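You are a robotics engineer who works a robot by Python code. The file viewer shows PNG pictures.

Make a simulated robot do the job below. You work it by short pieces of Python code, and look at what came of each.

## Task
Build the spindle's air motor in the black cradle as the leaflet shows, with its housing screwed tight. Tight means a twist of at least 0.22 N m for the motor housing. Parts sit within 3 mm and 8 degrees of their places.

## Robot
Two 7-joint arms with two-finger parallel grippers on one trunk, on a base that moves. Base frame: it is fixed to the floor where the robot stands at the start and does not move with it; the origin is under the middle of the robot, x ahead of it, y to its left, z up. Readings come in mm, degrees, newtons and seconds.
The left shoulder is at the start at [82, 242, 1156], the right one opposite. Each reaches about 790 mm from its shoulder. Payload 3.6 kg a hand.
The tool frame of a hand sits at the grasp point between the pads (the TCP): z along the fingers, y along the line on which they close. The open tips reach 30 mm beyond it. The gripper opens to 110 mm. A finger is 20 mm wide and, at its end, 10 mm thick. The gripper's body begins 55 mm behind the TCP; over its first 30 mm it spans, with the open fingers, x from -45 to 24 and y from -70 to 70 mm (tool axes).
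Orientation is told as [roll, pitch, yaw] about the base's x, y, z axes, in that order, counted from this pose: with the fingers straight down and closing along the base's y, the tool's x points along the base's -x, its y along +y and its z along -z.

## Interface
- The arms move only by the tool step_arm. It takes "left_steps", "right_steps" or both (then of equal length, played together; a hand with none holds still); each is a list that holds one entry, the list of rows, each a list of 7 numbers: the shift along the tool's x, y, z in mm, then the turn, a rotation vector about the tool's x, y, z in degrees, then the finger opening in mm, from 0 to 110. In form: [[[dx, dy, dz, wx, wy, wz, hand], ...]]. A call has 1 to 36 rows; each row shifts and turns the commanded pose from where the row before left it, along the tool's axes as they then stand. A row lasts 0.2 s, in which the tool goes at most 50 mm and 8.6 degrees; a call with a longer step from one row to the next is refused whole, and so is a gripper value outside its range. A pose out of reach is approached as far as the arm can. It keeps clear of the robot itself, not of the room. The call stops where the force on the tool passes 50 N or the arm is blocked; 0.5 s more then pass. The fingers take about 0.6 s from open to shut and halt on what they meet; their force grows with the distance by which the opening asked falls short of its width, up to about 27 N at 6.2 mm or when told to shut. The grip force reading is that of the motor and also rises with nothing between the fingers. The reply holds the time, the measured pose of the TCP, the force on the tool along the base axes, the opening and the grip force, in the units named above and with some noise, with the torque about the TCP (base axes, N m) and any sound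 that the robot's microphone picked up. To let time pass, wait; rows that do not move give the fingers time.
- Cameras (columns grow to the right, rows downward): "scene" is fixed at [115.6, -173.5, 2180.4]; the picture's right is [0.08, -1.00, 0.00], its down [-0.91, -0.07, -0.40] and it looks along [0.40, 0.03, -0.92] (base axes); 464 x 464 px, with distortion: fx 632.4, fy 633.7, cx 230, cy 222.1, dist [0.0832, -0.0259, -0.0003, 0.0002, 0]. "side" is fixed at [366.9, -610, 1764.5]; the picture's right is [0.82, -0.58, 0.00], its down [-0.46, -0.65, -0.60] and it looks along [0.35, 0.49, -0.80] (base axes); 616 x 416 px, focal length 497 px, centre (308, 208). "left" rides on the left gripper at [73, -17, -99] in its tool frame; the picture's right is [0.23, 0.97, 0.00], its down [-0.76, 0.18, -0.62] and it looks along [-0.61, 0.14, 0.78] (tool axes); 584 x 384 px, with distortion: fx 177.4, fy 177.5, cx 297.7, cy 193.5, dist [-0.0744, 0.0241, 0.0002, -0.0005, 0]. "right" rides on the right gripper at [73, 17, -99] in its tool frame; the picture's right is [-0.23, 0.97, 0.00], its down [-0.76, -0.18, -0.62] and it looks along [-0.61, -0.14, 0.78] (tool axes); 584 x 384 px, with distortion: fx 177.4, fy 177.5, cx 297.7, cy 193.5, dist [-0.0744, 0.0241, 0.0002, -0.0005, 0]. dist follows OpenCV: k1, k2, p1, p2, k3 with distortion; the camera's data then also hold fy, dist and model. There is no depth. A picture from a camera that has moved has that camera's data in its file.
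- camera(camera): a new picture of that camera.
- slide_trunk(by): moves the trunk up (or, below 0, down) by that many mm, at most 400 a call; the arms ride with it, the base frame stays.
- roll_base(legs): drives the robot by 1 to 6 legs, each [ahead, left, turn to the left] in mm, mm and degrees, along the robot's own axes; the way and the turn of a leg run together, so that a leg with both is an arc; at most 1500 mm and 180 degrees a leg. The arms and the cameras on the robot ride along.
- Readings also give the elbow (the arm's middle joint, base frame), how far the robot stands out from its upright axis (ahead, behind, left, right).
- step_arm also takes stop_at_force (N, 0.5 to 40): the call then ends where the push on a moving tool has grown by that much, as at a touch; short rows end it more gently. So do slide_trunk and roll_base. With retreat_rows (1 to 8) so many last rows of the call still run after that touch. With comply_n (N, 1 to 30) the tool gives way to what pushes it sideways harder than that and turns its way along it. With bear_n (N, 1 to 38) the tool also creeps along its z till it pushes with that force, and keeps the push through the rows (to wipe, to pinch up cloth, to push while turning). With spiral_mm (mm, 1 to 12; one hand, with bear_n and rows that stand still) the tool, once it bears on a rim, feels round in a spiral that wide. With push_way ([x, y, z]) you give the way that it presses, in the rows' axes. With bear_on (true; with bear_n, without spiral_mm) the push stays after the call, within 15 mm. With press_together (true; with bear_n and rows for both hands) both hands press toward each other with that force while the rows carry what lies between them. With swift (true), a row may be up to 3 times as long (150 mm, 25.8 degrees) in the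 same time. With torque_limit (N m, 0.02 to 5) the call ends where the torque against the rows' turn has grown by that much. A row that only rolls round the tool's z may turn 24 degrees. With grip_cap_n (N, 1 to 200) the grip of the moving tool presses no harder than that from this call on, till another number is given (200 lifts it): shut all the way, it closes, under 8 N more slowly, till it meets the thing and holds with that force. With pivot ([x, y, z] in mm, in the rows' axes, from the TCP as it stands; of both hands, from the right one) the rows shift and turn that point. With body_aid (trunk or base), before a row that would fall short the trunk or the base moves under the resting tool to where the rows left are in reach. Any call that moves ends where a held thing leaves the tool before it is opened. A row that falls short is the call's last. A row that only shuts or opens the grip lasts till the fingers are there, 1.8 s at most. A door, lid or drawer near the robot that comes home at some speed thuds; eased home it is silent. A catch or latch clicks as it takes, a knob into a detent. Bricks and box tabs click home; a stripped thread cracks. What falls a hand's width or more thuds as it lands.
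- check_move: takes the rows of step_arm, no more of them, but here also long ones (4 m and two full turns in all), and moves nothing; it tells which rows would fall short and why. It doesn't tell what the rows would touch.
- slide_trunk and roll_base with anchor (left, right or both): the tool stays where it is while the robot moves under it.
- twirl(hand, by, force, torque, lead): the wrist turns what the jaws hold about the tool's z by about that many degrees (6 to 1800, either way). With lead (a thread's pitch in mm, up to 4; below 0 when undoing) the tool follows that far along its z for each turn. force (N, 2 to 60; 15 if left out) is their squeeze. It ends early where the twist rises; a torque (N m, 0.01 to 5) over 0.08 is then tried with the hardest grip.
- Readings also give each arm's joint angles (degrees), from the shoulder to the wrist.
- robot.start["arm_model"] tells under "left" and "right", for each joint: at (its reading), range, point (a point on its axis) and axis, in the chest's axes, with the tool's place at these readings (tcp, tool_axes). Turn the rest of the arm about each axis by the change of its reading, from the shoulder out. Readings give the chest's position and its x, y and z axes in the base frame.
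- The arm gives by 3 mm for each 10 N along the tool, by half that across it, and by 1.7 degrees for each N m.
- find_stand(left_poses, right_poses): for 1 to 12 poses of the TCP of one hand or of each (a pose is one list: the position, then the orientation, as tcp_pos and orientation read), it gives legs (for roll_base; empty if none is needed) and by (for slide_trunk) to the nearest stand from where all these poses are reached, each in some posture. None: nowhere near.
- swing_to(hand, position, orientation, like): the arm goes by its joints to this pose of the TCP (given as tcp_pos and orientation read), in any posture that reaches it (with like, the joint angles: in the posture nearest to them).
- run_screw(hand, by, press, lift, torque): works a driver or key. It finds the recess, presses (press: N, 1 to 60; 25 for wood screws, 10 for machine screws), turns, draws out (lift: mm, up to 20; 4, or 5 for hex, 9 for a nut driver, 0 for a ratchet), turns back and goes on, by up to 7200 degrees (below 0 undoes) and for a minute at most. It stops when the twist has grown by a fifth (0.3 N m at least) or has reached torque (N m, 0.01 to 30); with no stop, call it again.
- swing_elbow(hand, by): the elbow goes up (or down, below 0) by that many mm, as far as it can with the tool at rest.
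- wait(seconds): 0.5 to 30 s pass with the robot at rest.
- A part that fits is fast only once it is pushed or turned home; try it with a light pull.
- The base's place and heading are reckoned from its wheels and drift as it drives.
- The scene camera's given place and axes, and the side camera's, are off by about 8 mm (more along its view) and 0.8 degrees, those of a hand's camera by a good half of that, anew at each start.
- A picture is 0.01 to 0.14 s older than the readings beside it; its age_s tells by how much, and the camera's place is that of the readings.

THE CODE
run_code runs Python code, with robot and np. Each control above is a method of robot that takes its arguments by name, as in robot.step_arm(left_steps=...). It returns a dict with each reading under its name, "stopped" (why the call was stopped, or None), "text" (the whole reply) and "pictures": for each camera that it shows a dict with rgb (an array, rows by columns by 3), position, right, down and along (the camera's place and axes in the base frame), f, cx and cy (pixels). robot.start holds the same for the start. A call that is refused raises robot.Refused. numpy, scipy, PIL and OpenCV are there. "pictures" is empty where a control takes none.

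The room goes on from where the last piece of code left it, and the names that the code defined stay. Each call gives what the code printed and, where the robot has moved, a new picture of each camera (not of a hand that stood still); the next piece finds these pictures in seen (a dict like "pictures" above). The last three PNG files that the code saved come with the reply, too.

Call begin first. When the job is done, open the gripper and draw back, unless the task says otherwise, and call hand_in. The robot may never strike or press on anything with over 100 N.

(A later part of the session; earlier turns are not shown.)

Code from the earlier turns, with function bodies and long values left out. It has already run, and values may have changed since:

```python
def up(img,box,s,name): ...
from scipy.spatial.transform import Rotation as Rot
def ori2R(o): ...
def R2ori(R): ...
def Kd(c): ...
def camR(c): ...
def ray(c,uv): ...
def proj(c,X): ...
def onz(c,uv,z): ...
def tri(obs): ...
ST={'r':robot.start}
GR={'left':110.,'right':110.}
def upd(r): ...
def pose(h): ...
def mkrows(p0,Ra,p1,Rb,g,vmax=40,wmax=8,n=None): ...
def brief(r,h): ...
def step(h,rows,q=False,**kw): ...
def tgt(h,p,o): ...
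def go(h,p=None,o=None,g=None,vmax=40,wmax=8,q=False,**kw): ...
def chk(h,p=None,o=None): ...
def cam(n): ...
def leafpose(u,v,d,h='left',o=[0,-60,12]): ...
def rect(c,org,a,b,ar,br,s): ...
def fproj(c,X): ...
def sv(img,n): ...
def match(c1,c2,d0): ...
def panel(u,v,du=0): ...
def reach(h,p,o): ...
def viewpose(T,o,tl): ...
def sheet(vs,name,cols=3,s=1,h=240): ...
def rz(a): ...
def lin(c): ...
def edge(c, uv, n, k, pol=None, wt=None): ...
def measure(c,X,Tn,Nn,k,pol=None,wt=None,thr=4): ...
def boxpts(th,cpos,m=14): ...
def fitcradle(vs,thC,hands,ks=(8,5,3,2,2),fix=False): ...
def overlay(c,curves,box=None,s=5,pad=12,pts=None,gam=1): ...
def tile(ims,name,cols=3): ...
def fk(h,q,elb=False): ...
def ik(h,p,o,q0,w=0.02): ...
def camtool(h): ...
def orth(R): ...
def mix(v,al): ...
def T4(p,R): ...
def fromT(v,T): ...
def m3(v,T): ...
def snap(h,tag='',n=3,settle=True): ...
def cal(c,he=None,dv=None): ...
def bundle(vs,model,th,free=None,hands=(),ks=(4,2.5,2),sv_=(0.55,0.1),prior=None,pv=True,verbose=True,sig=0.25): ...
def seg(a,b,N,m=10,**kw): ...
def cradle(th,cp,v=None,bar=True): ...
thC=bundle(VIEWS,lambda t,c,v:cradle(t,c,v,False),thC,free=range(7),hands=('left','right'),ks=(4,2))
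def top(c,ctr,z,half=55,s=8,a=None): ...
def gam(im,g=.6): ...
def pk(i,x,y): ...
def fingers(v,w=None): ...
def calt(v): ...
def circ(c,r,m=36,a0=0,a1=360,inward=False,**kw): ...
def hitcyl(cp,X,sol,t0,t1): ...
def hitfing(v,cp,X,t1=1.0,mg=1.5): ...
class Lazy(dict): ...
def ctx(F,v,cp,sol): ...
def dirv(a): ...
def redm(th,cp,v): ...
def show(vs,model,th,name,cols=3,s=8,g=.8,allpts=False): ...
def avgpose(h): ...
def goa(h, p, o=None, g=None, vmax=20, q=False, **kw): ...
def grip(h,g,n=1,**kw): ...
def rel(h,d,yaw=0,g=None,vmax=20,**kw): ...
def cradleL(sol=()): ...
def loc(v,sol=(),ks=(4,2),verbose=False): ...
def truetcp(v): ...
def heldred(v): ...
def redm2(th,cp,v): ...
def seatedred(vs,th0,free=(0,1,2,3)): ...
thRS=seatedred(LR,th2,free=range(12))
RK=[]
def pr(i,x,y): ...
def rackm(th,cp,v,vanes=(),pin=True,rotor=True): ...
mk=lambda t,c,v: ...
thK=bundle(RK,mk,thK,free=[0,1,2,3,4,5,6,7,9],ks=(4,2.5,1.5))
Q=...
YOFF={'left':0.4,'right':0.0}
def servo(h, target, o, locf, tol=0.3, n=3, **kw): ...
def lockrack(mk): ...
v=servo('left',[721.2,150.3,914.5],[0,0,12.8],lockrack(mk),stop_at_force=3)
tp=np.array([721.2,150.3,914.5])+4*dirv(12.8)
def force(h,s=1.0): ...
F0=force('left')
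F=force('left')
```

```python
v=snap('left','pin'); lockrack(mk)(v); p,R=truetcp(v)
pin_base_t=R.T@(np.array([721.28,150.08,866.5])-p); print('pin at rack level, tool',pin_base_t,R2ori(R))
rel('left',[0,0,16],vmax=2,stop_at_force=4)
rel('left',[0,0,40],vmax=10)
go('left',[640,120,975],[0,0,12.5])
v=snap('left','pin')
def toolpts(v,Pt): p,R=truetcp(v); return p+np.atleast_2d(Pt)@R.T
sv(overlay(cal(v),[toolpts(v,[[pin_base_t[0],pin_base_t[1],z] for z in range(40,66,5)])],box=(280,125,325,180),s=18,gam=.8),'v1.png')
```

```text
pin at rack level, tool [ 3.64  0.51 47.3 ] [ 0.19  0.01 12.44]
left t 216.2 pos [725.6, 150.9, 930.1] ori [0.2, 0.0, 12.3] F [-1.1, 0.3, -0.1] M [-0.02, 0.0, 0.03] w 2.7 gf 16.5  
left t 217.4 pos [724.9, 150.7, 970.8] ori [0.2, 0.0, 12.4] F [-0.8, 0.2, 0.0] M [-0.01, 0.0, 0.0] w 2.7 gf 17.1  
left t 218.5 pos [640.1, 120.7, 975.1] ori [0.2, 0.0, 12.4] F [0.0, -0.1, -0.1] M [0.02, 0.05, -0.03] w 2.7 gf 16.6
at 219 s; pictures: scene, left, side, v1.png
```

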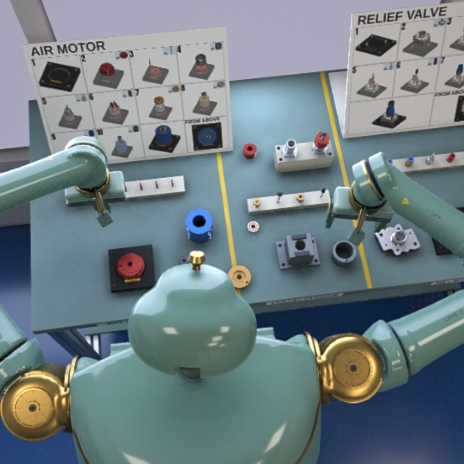

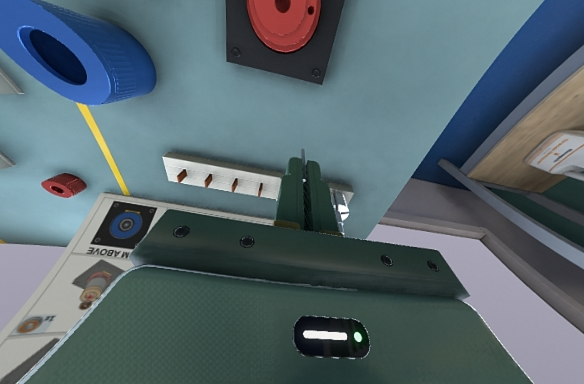

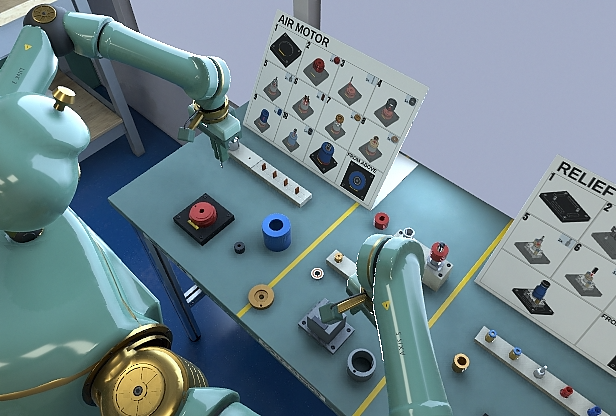

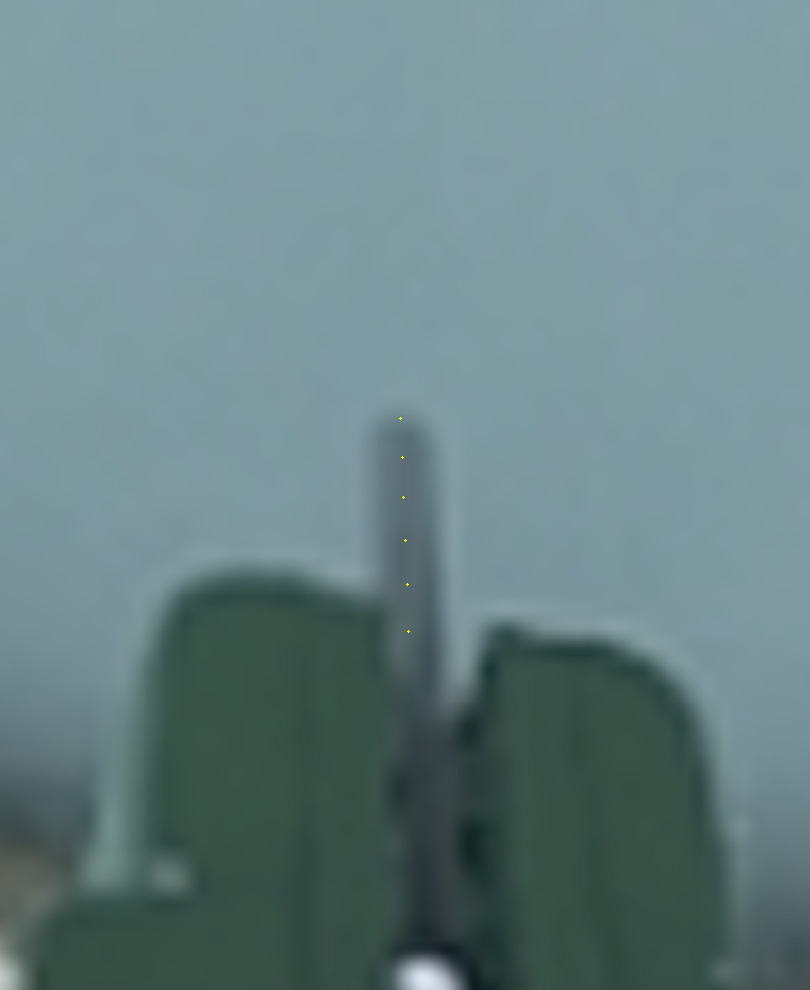

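```python
def asm_red(t,c,v): return redm(thRS,c,v)+cradleL([(thRS[0],thRS[1],30,866,888)])(thC,c,v)
def locasm(v,m=None,**kw): bundle([v],m or asm_red,[0.],free=[],ks=(3,1.5),verbose=False,**kw)
def servoP(h,pt_t,target,o,locf,tol=0.3,n=3,**kw):
    for i in range(n):
        v=snap(h,'s'); locf(v); p,R=truetcp(v); Rb=R if o is None else ori2R(o)
        e=np.array(target,float)-(p+R@pt_t); w=Rot.from_matrix(Rb@R.T).as_rotvec()
        print('  err',e,np.degrees(w))
        if (np.abs(e[:2]).max()<tol and abs(e[2])<3*tol and np.degrees(np.linalg.norm(w))<0.45) or i==n-1: return v,e
        d=np.array(target,float)-Rb@pt_t-p
        p0,Ra=pose(h); r=step(h,mkrows(p0,Ra,p0+d,Rot.from_rotvec(w).as_matrix()@Ra,GR[h],10),q=True,**kw)
        if r['stopped']: print(r['stopped']); return snap(h,'s'),None
HOLE=np.r_[thRS[:2],885.8]+thRS[10]*dirv(thRS[3]); tip=np.array([3.64,0.45,62.])
goa('left',HOLE+[0,0,15]-ori2R([0,0,12.5])@tip,[0,0,12.5])
v,e=servoP('left',tip,HOLE+[0,0,4],[0,0,12.5],locasm,n=4,stop_at_force=3)
c=cal(v); sv(overlay(c,[f['X'][f['vis']] for f in asm_red(0,c['position'],v) if f['vis'].any()],box=(230,90,350,190),s=10,gam=.8),'v1.png')
```

```text
left t 221.1 pos [544.0, 80.6, 962.7] ori [-0.3, 0.0, 13.0] F [0.6, 0.0, -0.8] M [0.02, -0.03, 0.0] w 2.7 gf 16.4  
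  err [  0.26   0.98 -10.61] [ 0.29 -0.04 -0.43]
  err [ 0.93 -0.23  0.36] [ 0.33 -0.08  0.06]
  err [-0.79  0.5  -0.17] [-0.25  0.37  0.04]
  err [ 0.09 -0.55  0.42] [-0.24 -0.21 -0.05]
at 225 s; pictures: scene, left, side, v1.png
```

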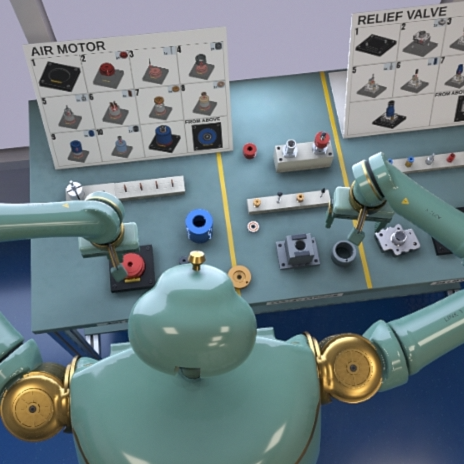

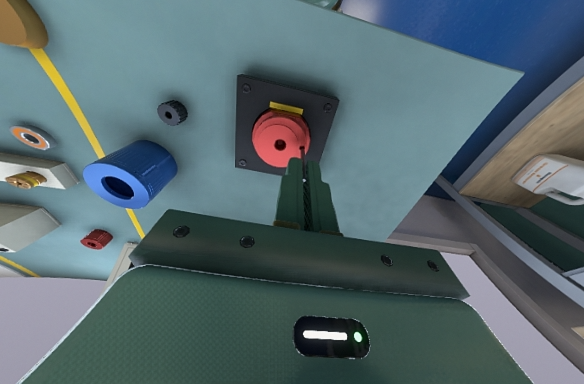

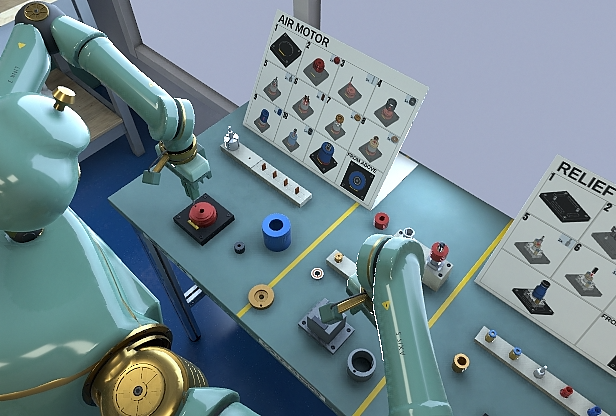

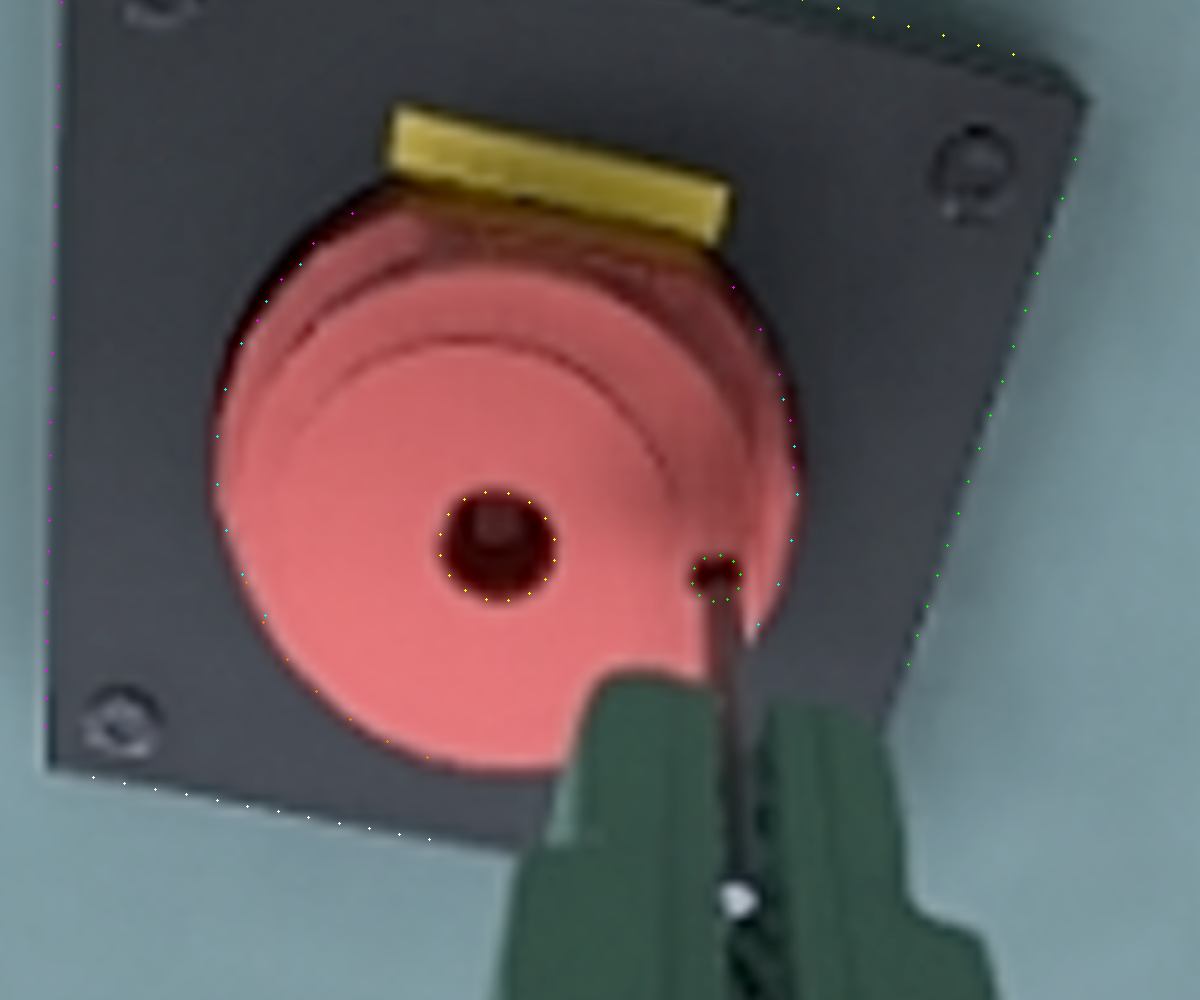

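```python
def down(h,dz,dxy=(0,0),f=3,v=1.0,**kw):
    p0,Ra=pose(h); n=min(35,int(np.ceil(dz/v)))
    rows=mkrows(p0,Ra,p0+[dxy[0],dxy[1],-dz/n],Ra,GR[h],n=1)+mkrows(p0,Ra,p0+[0,0,-dz*(n-1)/n],Ra,GR[h],n=n-1)
    return step(h,rows,stop_at_force=f,**kw)
def where(h,pt_t,locf,ref):
    v=snap(h,'w'); locf(v); p,R=truetcp(v); print('  point-ref',p+R@pt_t-ref,'ori',R2ori(R),'F',ST['r'][h+'_mean force'],'M',ST['r'][h+'_moment']); return v
down('left',18,e[:2]*.5,f=3)
v=where('left',tip,locasm,HOLE)
sv(overlay(cal(v),[],box=(250,110,350,210),s=9,gam=.8),'v1.png')
```

```text
left t 229.1 pos [545.8, 81.1, 936.4] ori [0.3, 0.1, 12.5] F [-0.7, 0.7, 1.7] M [0.01, 0.0, -0.03] w 2.7 gf 16.3 STOP stopped in row 18 (left hand): the force on the tool changed by as much as was asked; the commanded pose now lies on the row's line, as far along as the tool got
  point-ref [  0.49  -0.13 -11.96] ori [ 0.28  0.15 12.45] F [-0.82, 0.46, 1.9] M [0.01, 0.05, -0.01]
at 230 s; pictures: scene, left, side, v1.png
```

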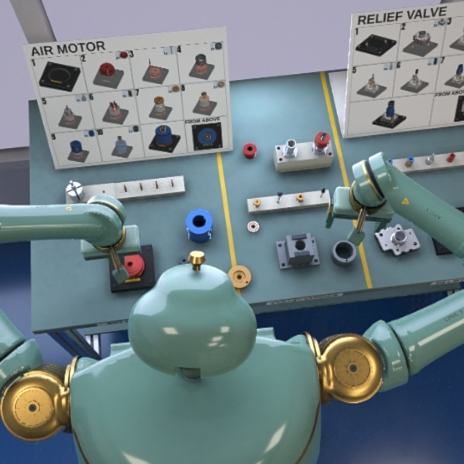

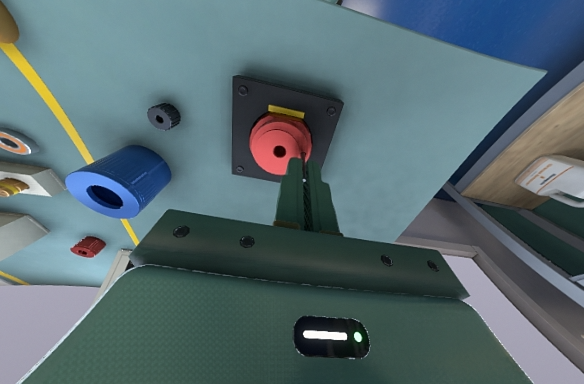

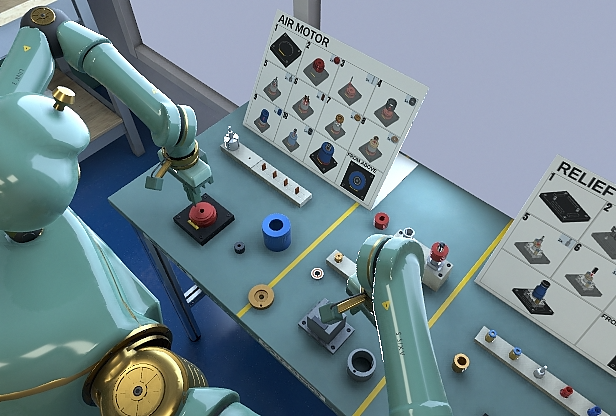

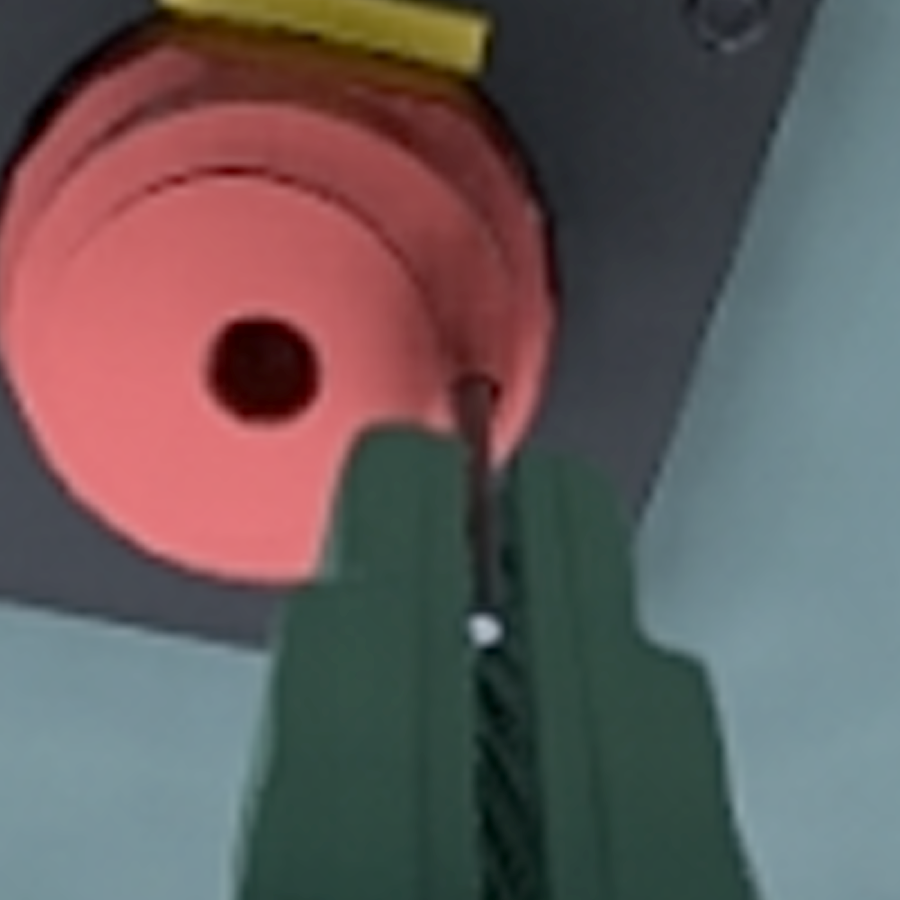

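```python
step('left',[[0,0,0,0,0,0,0]]*6,bear_n=6)
v=where('left',tip,locasm,HOLE)
```

```text
left t 230.9 pos [545.9, 81.1, 936.3] ori [0.3, 0.1, 12.4] F [-1.8, 0.6, 2.5] M [0.03, 0.12, -0.01] w 2.7 gf 17.1   left_mean force=[-0.99, 0.31, 5.26] right_mean force=[0.08, 0.02, -0.22]
  point-ref [  0.57  -0.16 -11.98] ori [ 0.28  0.16 12.49] F [-1.2, 0.48, 4.21] M [0.0, 0.08, 0.0]
at 231 s; pictures: scene, side
```

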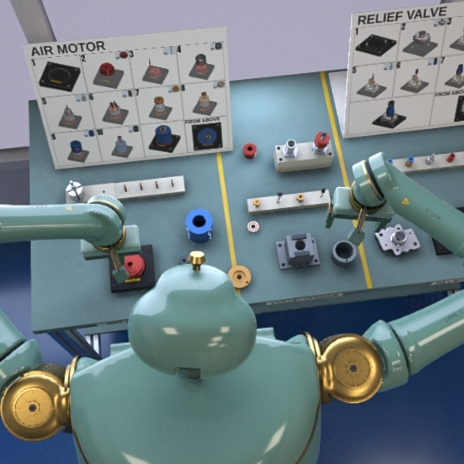

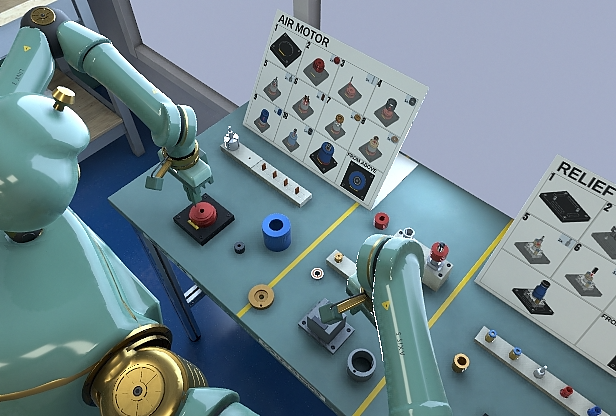

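```python
rel('left',[-0.2,0.1,1.0],q=True)
grip('left',12); grip('left',40,q=True)
rel('left',[0,0,40],q=True); grip('left',100,q=True)
PV=[]
for o,tl in [([0,0,13],[25,0,75]),([0,0,-40],[15,0,75]),([0,-25,-77],[15,0,75]),([0,0,-77],[35,0,75]),([0,0,-130],[15,0,75])]:
    p=viewpose([thC[0],thC[1],900],o,tl); ok,t=reach('left',p,o)
    if ok: go('left',p,o,q=True); PV.append(snap('left','pinin'))
    else: print(t)
thRS=seatedred(PV,thRS,free=(0,1,3))
HOLE=np.r_[thRS[:2],885.8]+thRS[10]*dirv(thRS[3]); print(HOLE)
tile([overlay(cal(v),[HOLE+np.array([[0,0,0],[0,0,40.7]])],s=12,pad=10) for v in PV],'v1.png',3)
for v in PV: print(fproj(cal(v),HOLE+np.array([[0,0,0],[0,0,40.7]])).ravel())
```

```text
left t 232.4 pos [544.8, 79.7, 935.3] ori [0.3, 0.0, 12.5] F [-0.4, 0.1, -0.8] M [0.02, 0.02, -0.01] w 11.7 gf 0.1   left_mean force=[0.11, 0.36, 0.09] right_mean force=[-0.56, 0.29, 0.04]
th [546.85  59.73 866.93 105.99  29.72   7.81  25.7   18.88  20.79   5.6   21.67   2.44  20.     2.5 ] 
 +- [0.03 0.03 0.23]
med|res| px [(0.15, 73), (0.16, 70), (0.21, 49), (0.14, 75), (0.15, 68)]
plate-cradle [0.28 0.44 0.16] 3.2905449722431683
[540.88  80.57 885.8 ]
[328.9  122.75 335.41 136.91]
[318.87 112.7  323.23 124.83]
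[311.48 104.61 308.78 135.95]
[314.28  84.33 318.19  90.71]
[289.93 111.23 287.84 123.41]
at 244 s; pictures: scene, left, side, v1.png
```

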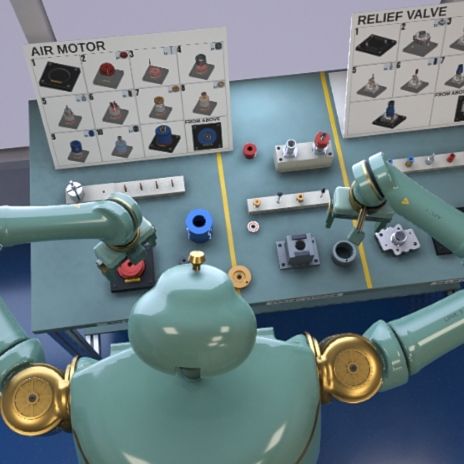

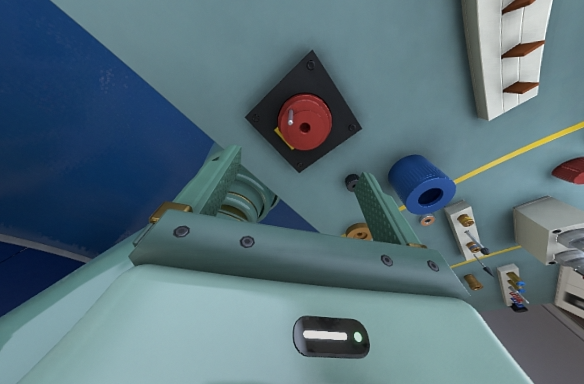

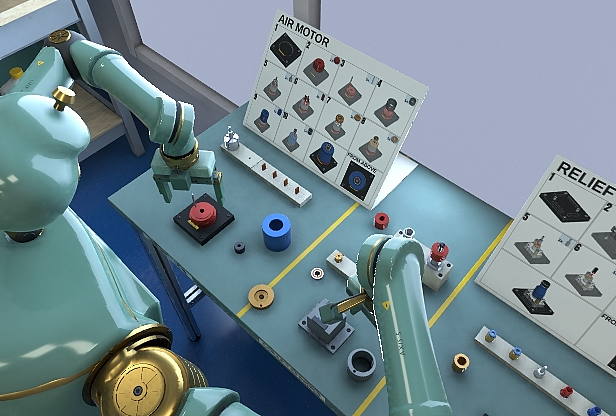

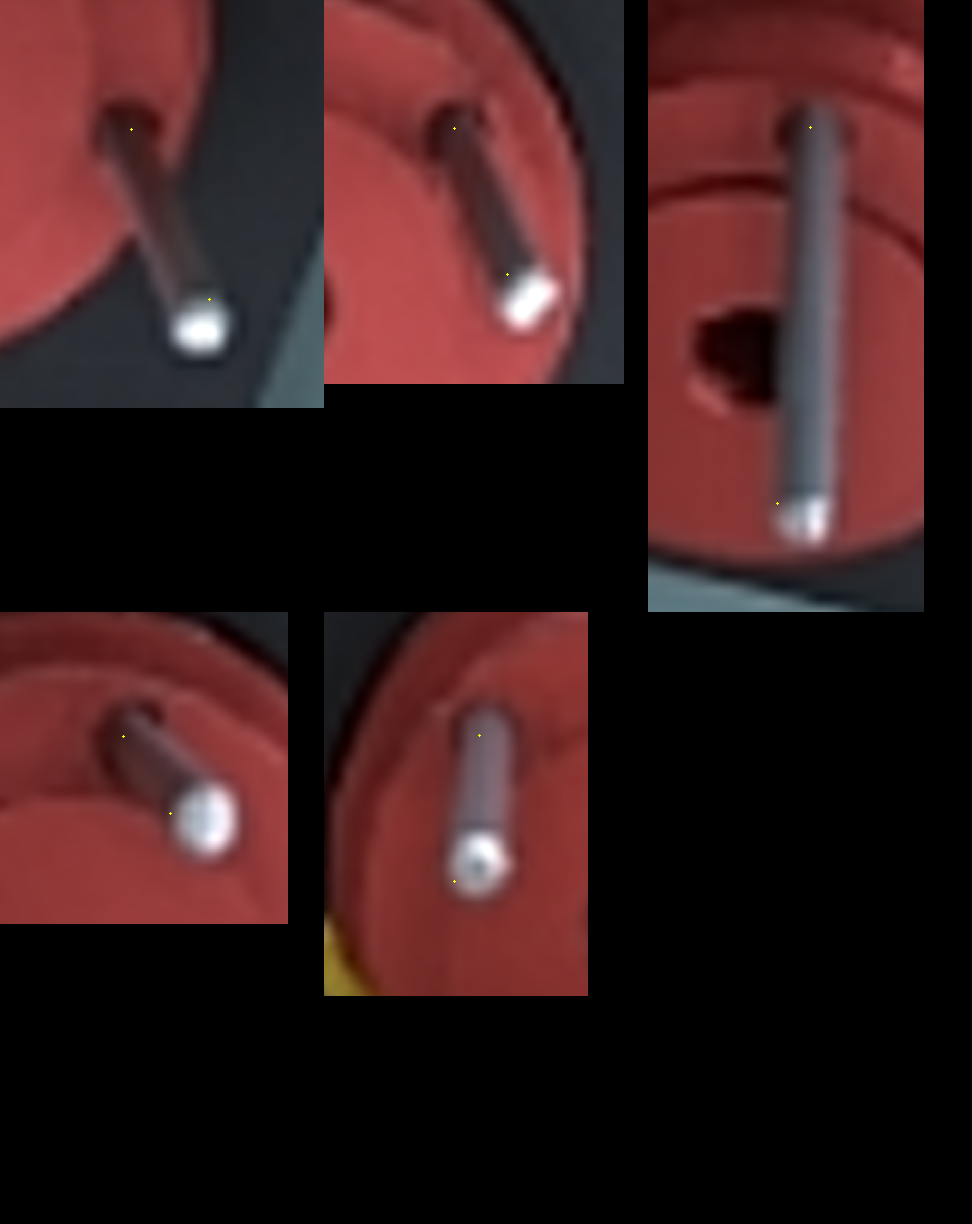

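```python
base=[(131,129),(454,128),(810,127),(123,736),(479,735)]; tops=[(200,328),(526,298),(804,520),(206,820),(479,862)]
bs=[(130,129),(456,129),(813,131),(129,737),(485,736)]
HB=[fproj(cal(v),HOLE)[0] for v in PV]
PT,e=tri([(cal(v),hb+(np.array(t)-b)/12) for v,hb,t,b in zip(PV,HB,tops,base)]); print(PT,e)
PB,e=tri([(cal(v),hb+(np.array(t)-b)/12) for v,hb,t,b in zip(PV,HB,bs,base)]); print(PB,e)
thRS[3]=104.8
go('left',[540,150,1030],[0,0,-60],q=True); go('left',[520,260,1080],[0,0,-10],q=True)
CY=np.array([621,-403,882.]); CV=[]
for o,tl in [([0,0,10],[25,0,85]),([0,0,-50],[15,0,85]),([0,0,-110],[15,0,85]),([0,0,-170],[15,0,85]),([0,0,-230],[15,0,85]),([0,0,-290],[15,0,85])]:
    p=viewpose(CY,o,tl); ok,t=reach('right',p,o)
    if ok: go('right',p,o,q=True); CV.append(snap('right','cyl')); print(ST['r']['right_joint angles'])
    else: print(t)
tile([top(v,CY,882,40,7,0) for v in CV],'v1.png',3)
```

```text
[542.92  81.05 927.2 ] [0.16368066925786393, 0.1415816589103907, 0.26224599730078846, 0.20629887095085317, 0.20844493259907806]
[541.16  80.53 885.87] [0.24881527356118918, 0.21182503351380033, 0.10894269501354543, 0.2529146979908124, 0.28269449031768884]
[105.6, 76.4, -95.7, 125.2, -123.9, 108.3, -164.8]
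[100.0, 81.2, -89.7, 128.2, -125.1, 109.6, -107.1]
[94.8, 83.2, -84.1, 131.0, -125.9, 110.9, -46.8]
[90.8, 82.1, -81.0, 133.3, -126.6, 110.9, 16.0]
[85.3, 79.1, -74.9, 132.7, -128.6, 112.8, 77.5]
[82.4, 76.5, -72.0, 129.0, -130.3, 114.5, 135.2]
at 263 s; pictures: scene, right, left, side, v1.png
```

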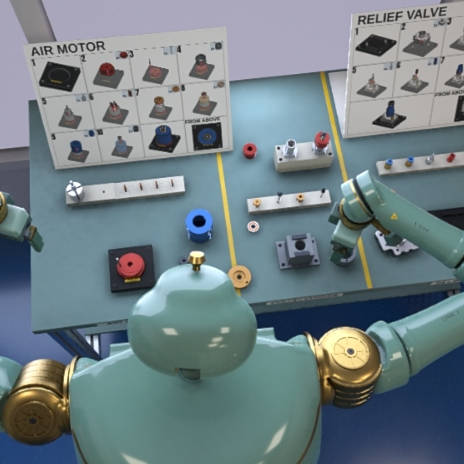

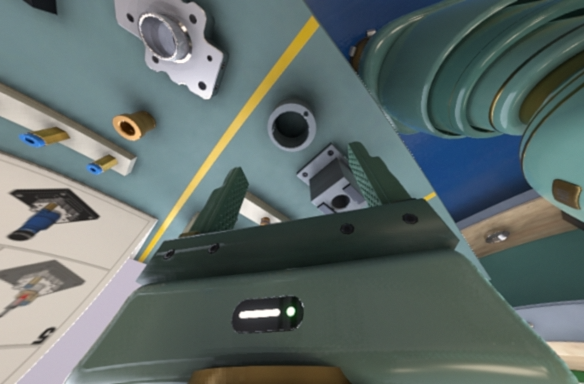

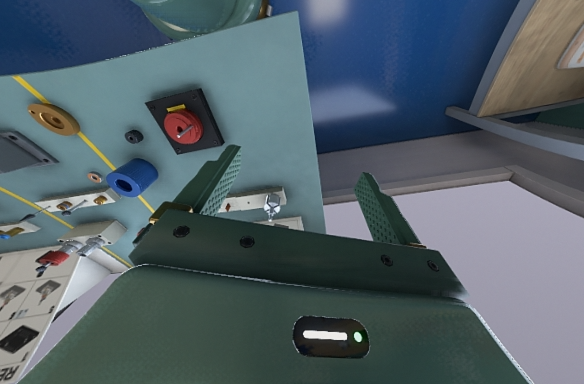

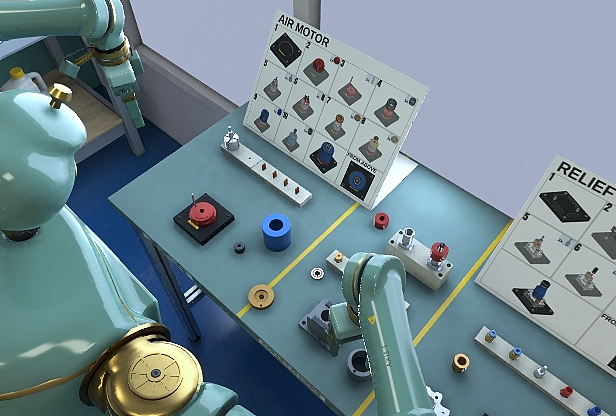

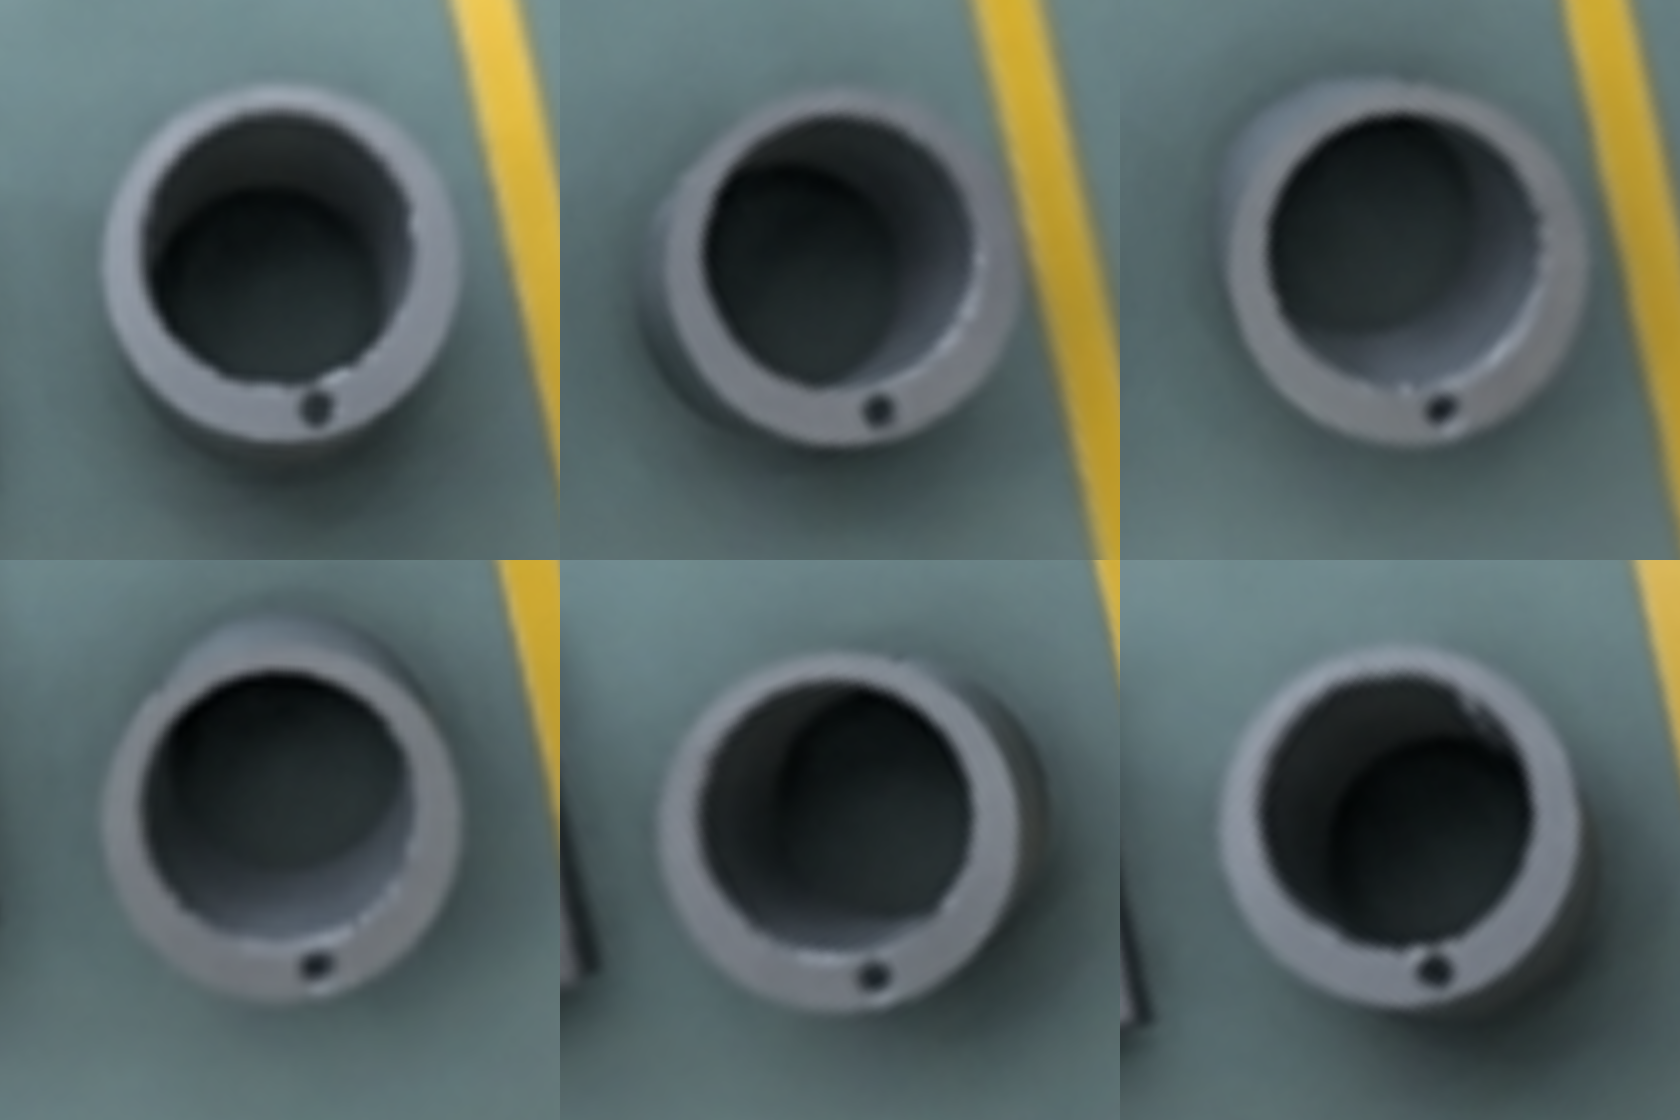

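```python
GREYW=[-1.2,.9,.3]
def cylm(th,cp,v,pinhole=True,bottom=False,outer=GREYW):
    x,y,z,a,ro,H,rb,e,rp,rph=th[:10]; o=np.array([x,y,z]); u=dirv(a); Z=np.array([0,0,1.])
    sol=[(x,y,ro,z,z+H)]
    F=[circ(o+Z*H-u*e,rb,36,pol=1,thr=6),circ(o+Z*H,ro,40,wt=outer,thr=3,sil=1,w=.7)]
    if pinhole: F.append(circ(o+Z*H+u*rp,rph,12,pol=1,thr=5,k=2.5))
    if bottom: F.append(circ(o,ro,40,wt=outer,thr=3,sil=1,w=.7))
    return ctx(F,v,cp,sol)
thY=np.array([623,-403,851,193.5,25.5,31,19.5,2.5,21.4,2.3])
thY=bundle(CV,cylm,thY,free=[0,1,3,4,5,6,7,8,9],ks=(3,2,1.5))
go('right',[615,-403,970],[0,0,-180],q=True); go('right',[620,-403,970],[0,0,-90],q=True)
goa('right',[thY[0],thY[1],945],[0,0,0],g=66)
v=snap('right','cyl'); CV.append(v)
goa('right',[thY[0],thY[1],893],[0,0,0],stop_at_force=4)
v=snap('right','cyl'); CV.append(v)
thY=bundle(CV,cylm,thY,free=[0,1,3,4,5,6,7,8,9],ks=(3,2,1.5)); print(truetcp(v)[0])
show(CV[2:],cylm,thY,'v1.png',3,s=8)
```

```text
th [ 622.71 -403.32  851.    193.85   25.62   31.48   19.46    2.56   20.91    2.09] 
 +- [0.25 0.24 0.15 0.11 0.77 0.08 0.08 0.12 0.04]
med|res| px [(0.12, 68), (0.11, 63), (0.16, 69), (0.13, 69), (0.15, 69), (0.12, 64)]
right t 272.3 pos [621.1, -404.4, 944.8] ori [0.0, -0.3, 0.0] F [-0.3, 0.3, 0.8] M [0.03, 0.0, -0.03] w 65.5 gf 0.1  
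right t 275.8 pos [621.4, -402.6, 894.0] ori [0.0, -0.3, 0.1] F [-0.8, 0.3, -0.2] M [0.0, -0.02, -0.03] w 65.5 gf 0.1  
th [ 622.61 -403.24  851.    193.87   25.63   31.52   19.48    2.5    20.98    2.13] 
 +- [0.22 0.2  0.12 0.09 0.57 0.06 0.07 0.1  0.03]
med|res| px [(0.11, 68), (0.11, 63), (0.15, 69), (0.13, 69), (0.14, 69), (0.13, 63), (0.12, 68), (0.13, 62)]
[ 621.23 -403.29  893.54]
at 276 s; pictures: scene, right, side, v1.png
```

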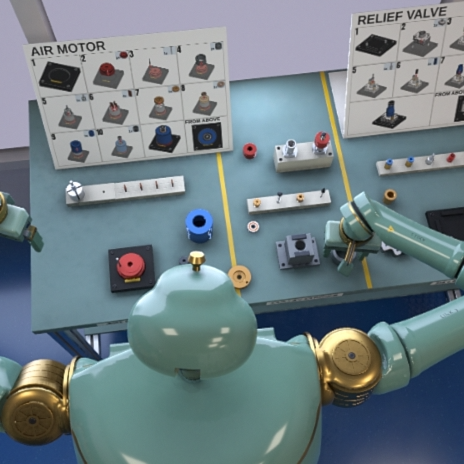

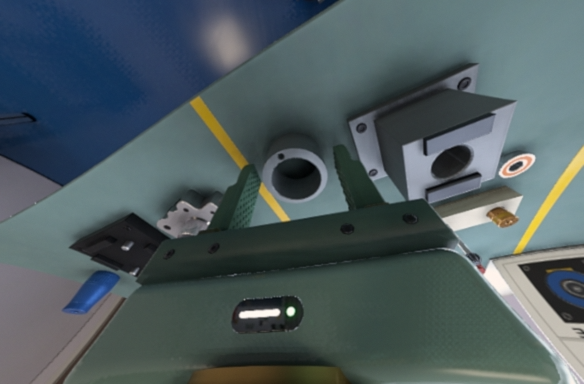

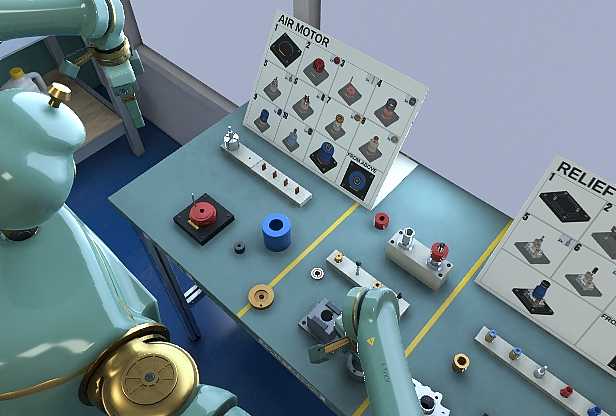

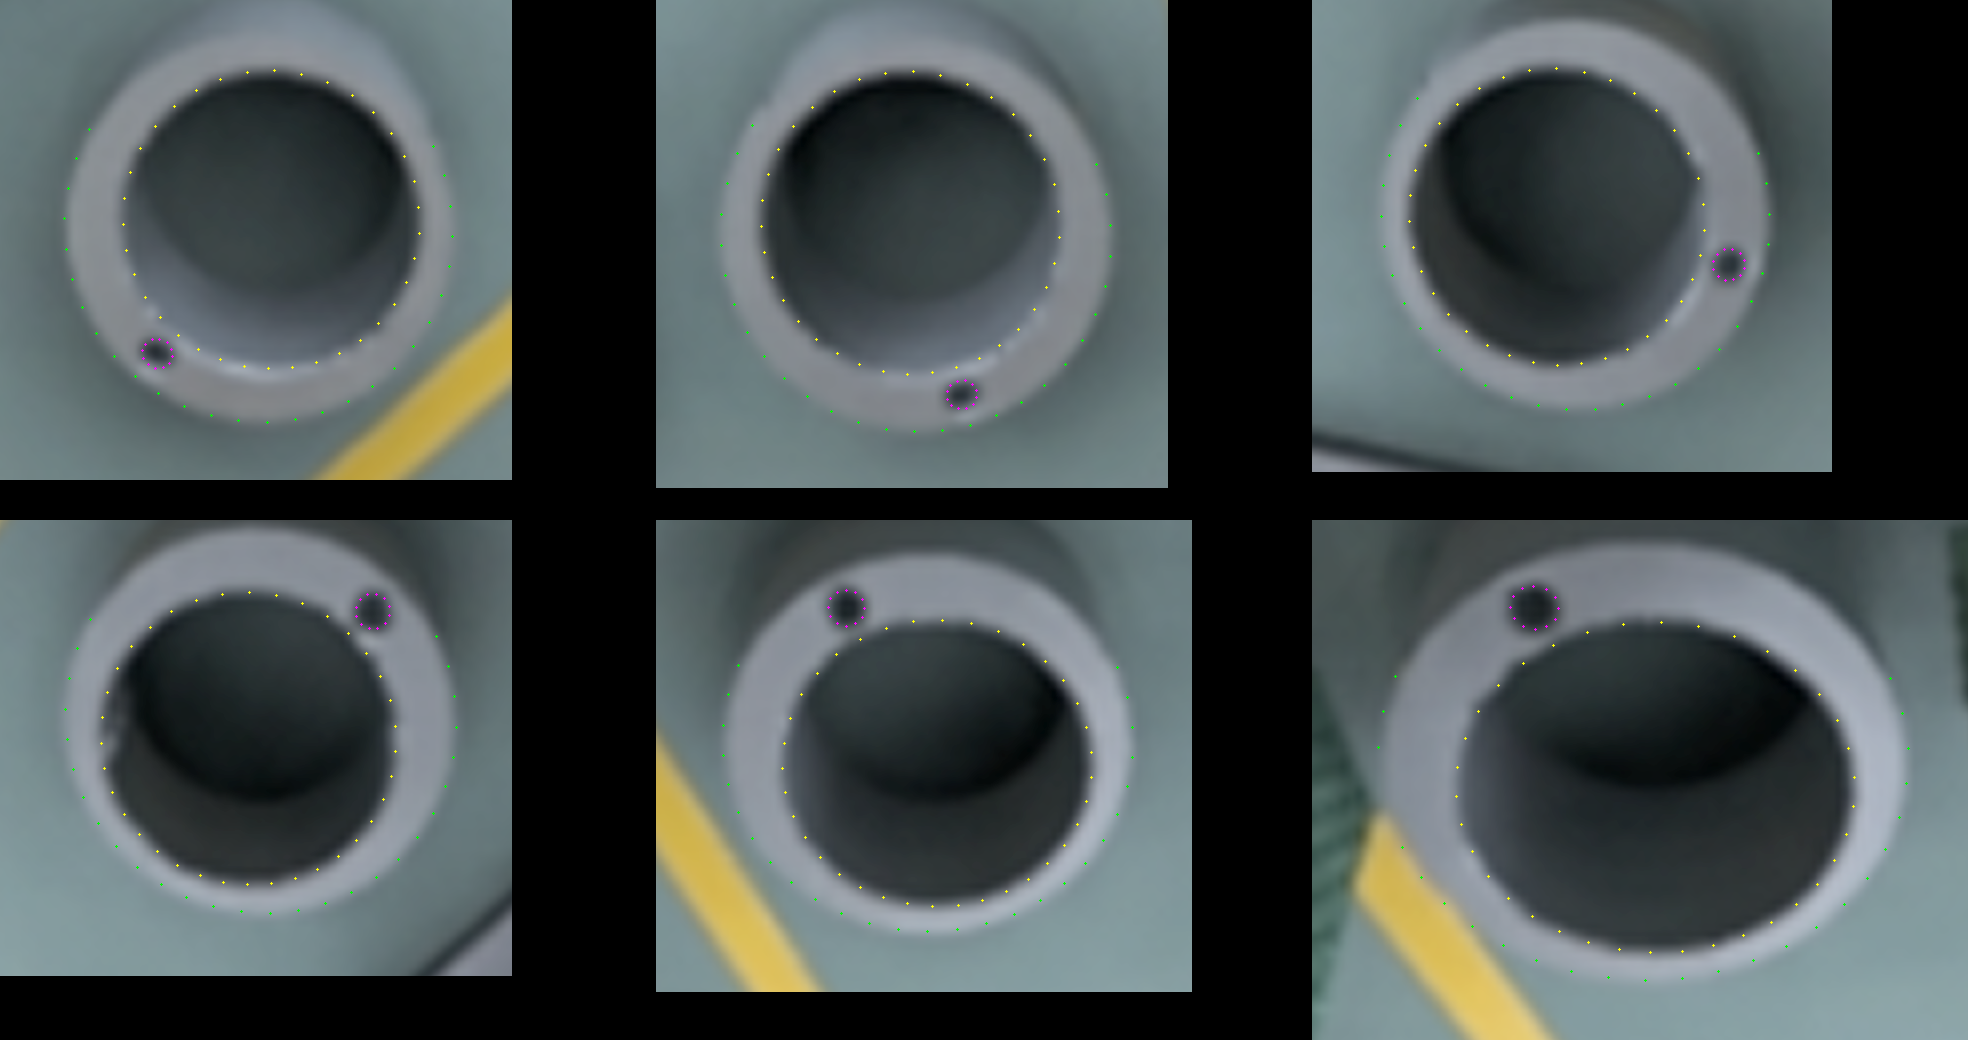

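```python
grip('right',56,q=True); grip('right',0,2,grip_cap_n=25)
vg=snap('right','cylg'); pg,Rg=truetcp(vg)
rel('right',[0,0,20],vmax=8)
go('right',[622,-400,1010],[0,0,0],vmax=25,q=True)
go('right',[580,-120,1020],[0,0,-50],vmax=30,q=True)
go('right',[548.5,60,1010],[0,0,-88.7],vmax=30)
v=snap('right','cylh')
def heldcyl(v,a0,verbose=True):
    p,_=truetcp(v); sol=[(p[0],p[1],27,p[2]-43,p[2]-10),(thRS[0],thRS[1],30,866,888),(PT[0],PT[1],3,886,928)]
    loc(v,sol); p,R=truetcp(v)
    th=thY.copy(); th[:4]=[p[0],p[1],p[2]-42.5,a0]
    th=bundle([v],lambda t,c,v:cylm(t,c,v),th,free=[0,1,2,3],pv=False,ks=(4,2,1.5),prior=[9,9,.4,9]+[1]*6,verbose=verbose)
    hole=th[:3]+dirv(th[3])*21.2
    print('tcp',p,R2ori(R),'cyl in tool',R.T@(th[:3]-p),'hole in tool',R.T@(hole-p),'ang-yaw',th[3]-R2ori(R)[2]); return th,R.T@(th[:3]-p),R.T@(hole-p)
th,ct,ht=heldcyl(v,105)
show([v],lambda t,c,v:cylm(t,c,v)+cradleL()(thC,c,v),th,'v1.png',1,s=8)
```

```text
right t 277.6 pos [621.6, -402.6, 893.7] ori [-0.1, -0.2, 0.1] F [0.4, -0.4, -0.4] M [0.01, 0.05, -0.04] w 50.3 gf 26.7   left_mean force=[-0.3, -0.04, 0.02] right_mean force=[0.18, -0.01, 0.66]
right t 279.1 pos [621.8, -403.8, 914.4] ori [-0.1, -0.2, 0.1] F [0.1, 0.2, -1.0] M [-0.01, 0.03, -0.04] w 50.3 gf 26.9  
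right t 284.6 pos [548.0, 59.9, 1008.7] ori [0.1, 0.3, -88.9] F [-0.5, -0.7, -2.0] M [0.01, -0.01, 0.02] w 50.3 gf 27.1  
th [548.94  58.74 966.24 105.52  25.63  31.52  19.48   2.5   20.98   2.13] 
 +- [0.08 0.15 0.22 0.3 ]
med|res| px [(0.24, 54)]
tcp [ 548.56   59.66 1008.93] [ -0.17   0.37 -88.82] cyl in tool [-1.2   0.49 42.68] hole in tool [19.33 -4.76 42.83] ang-yaw 194.3386019290109
at 285 s; pictures: scene, right, side, v1.png
```

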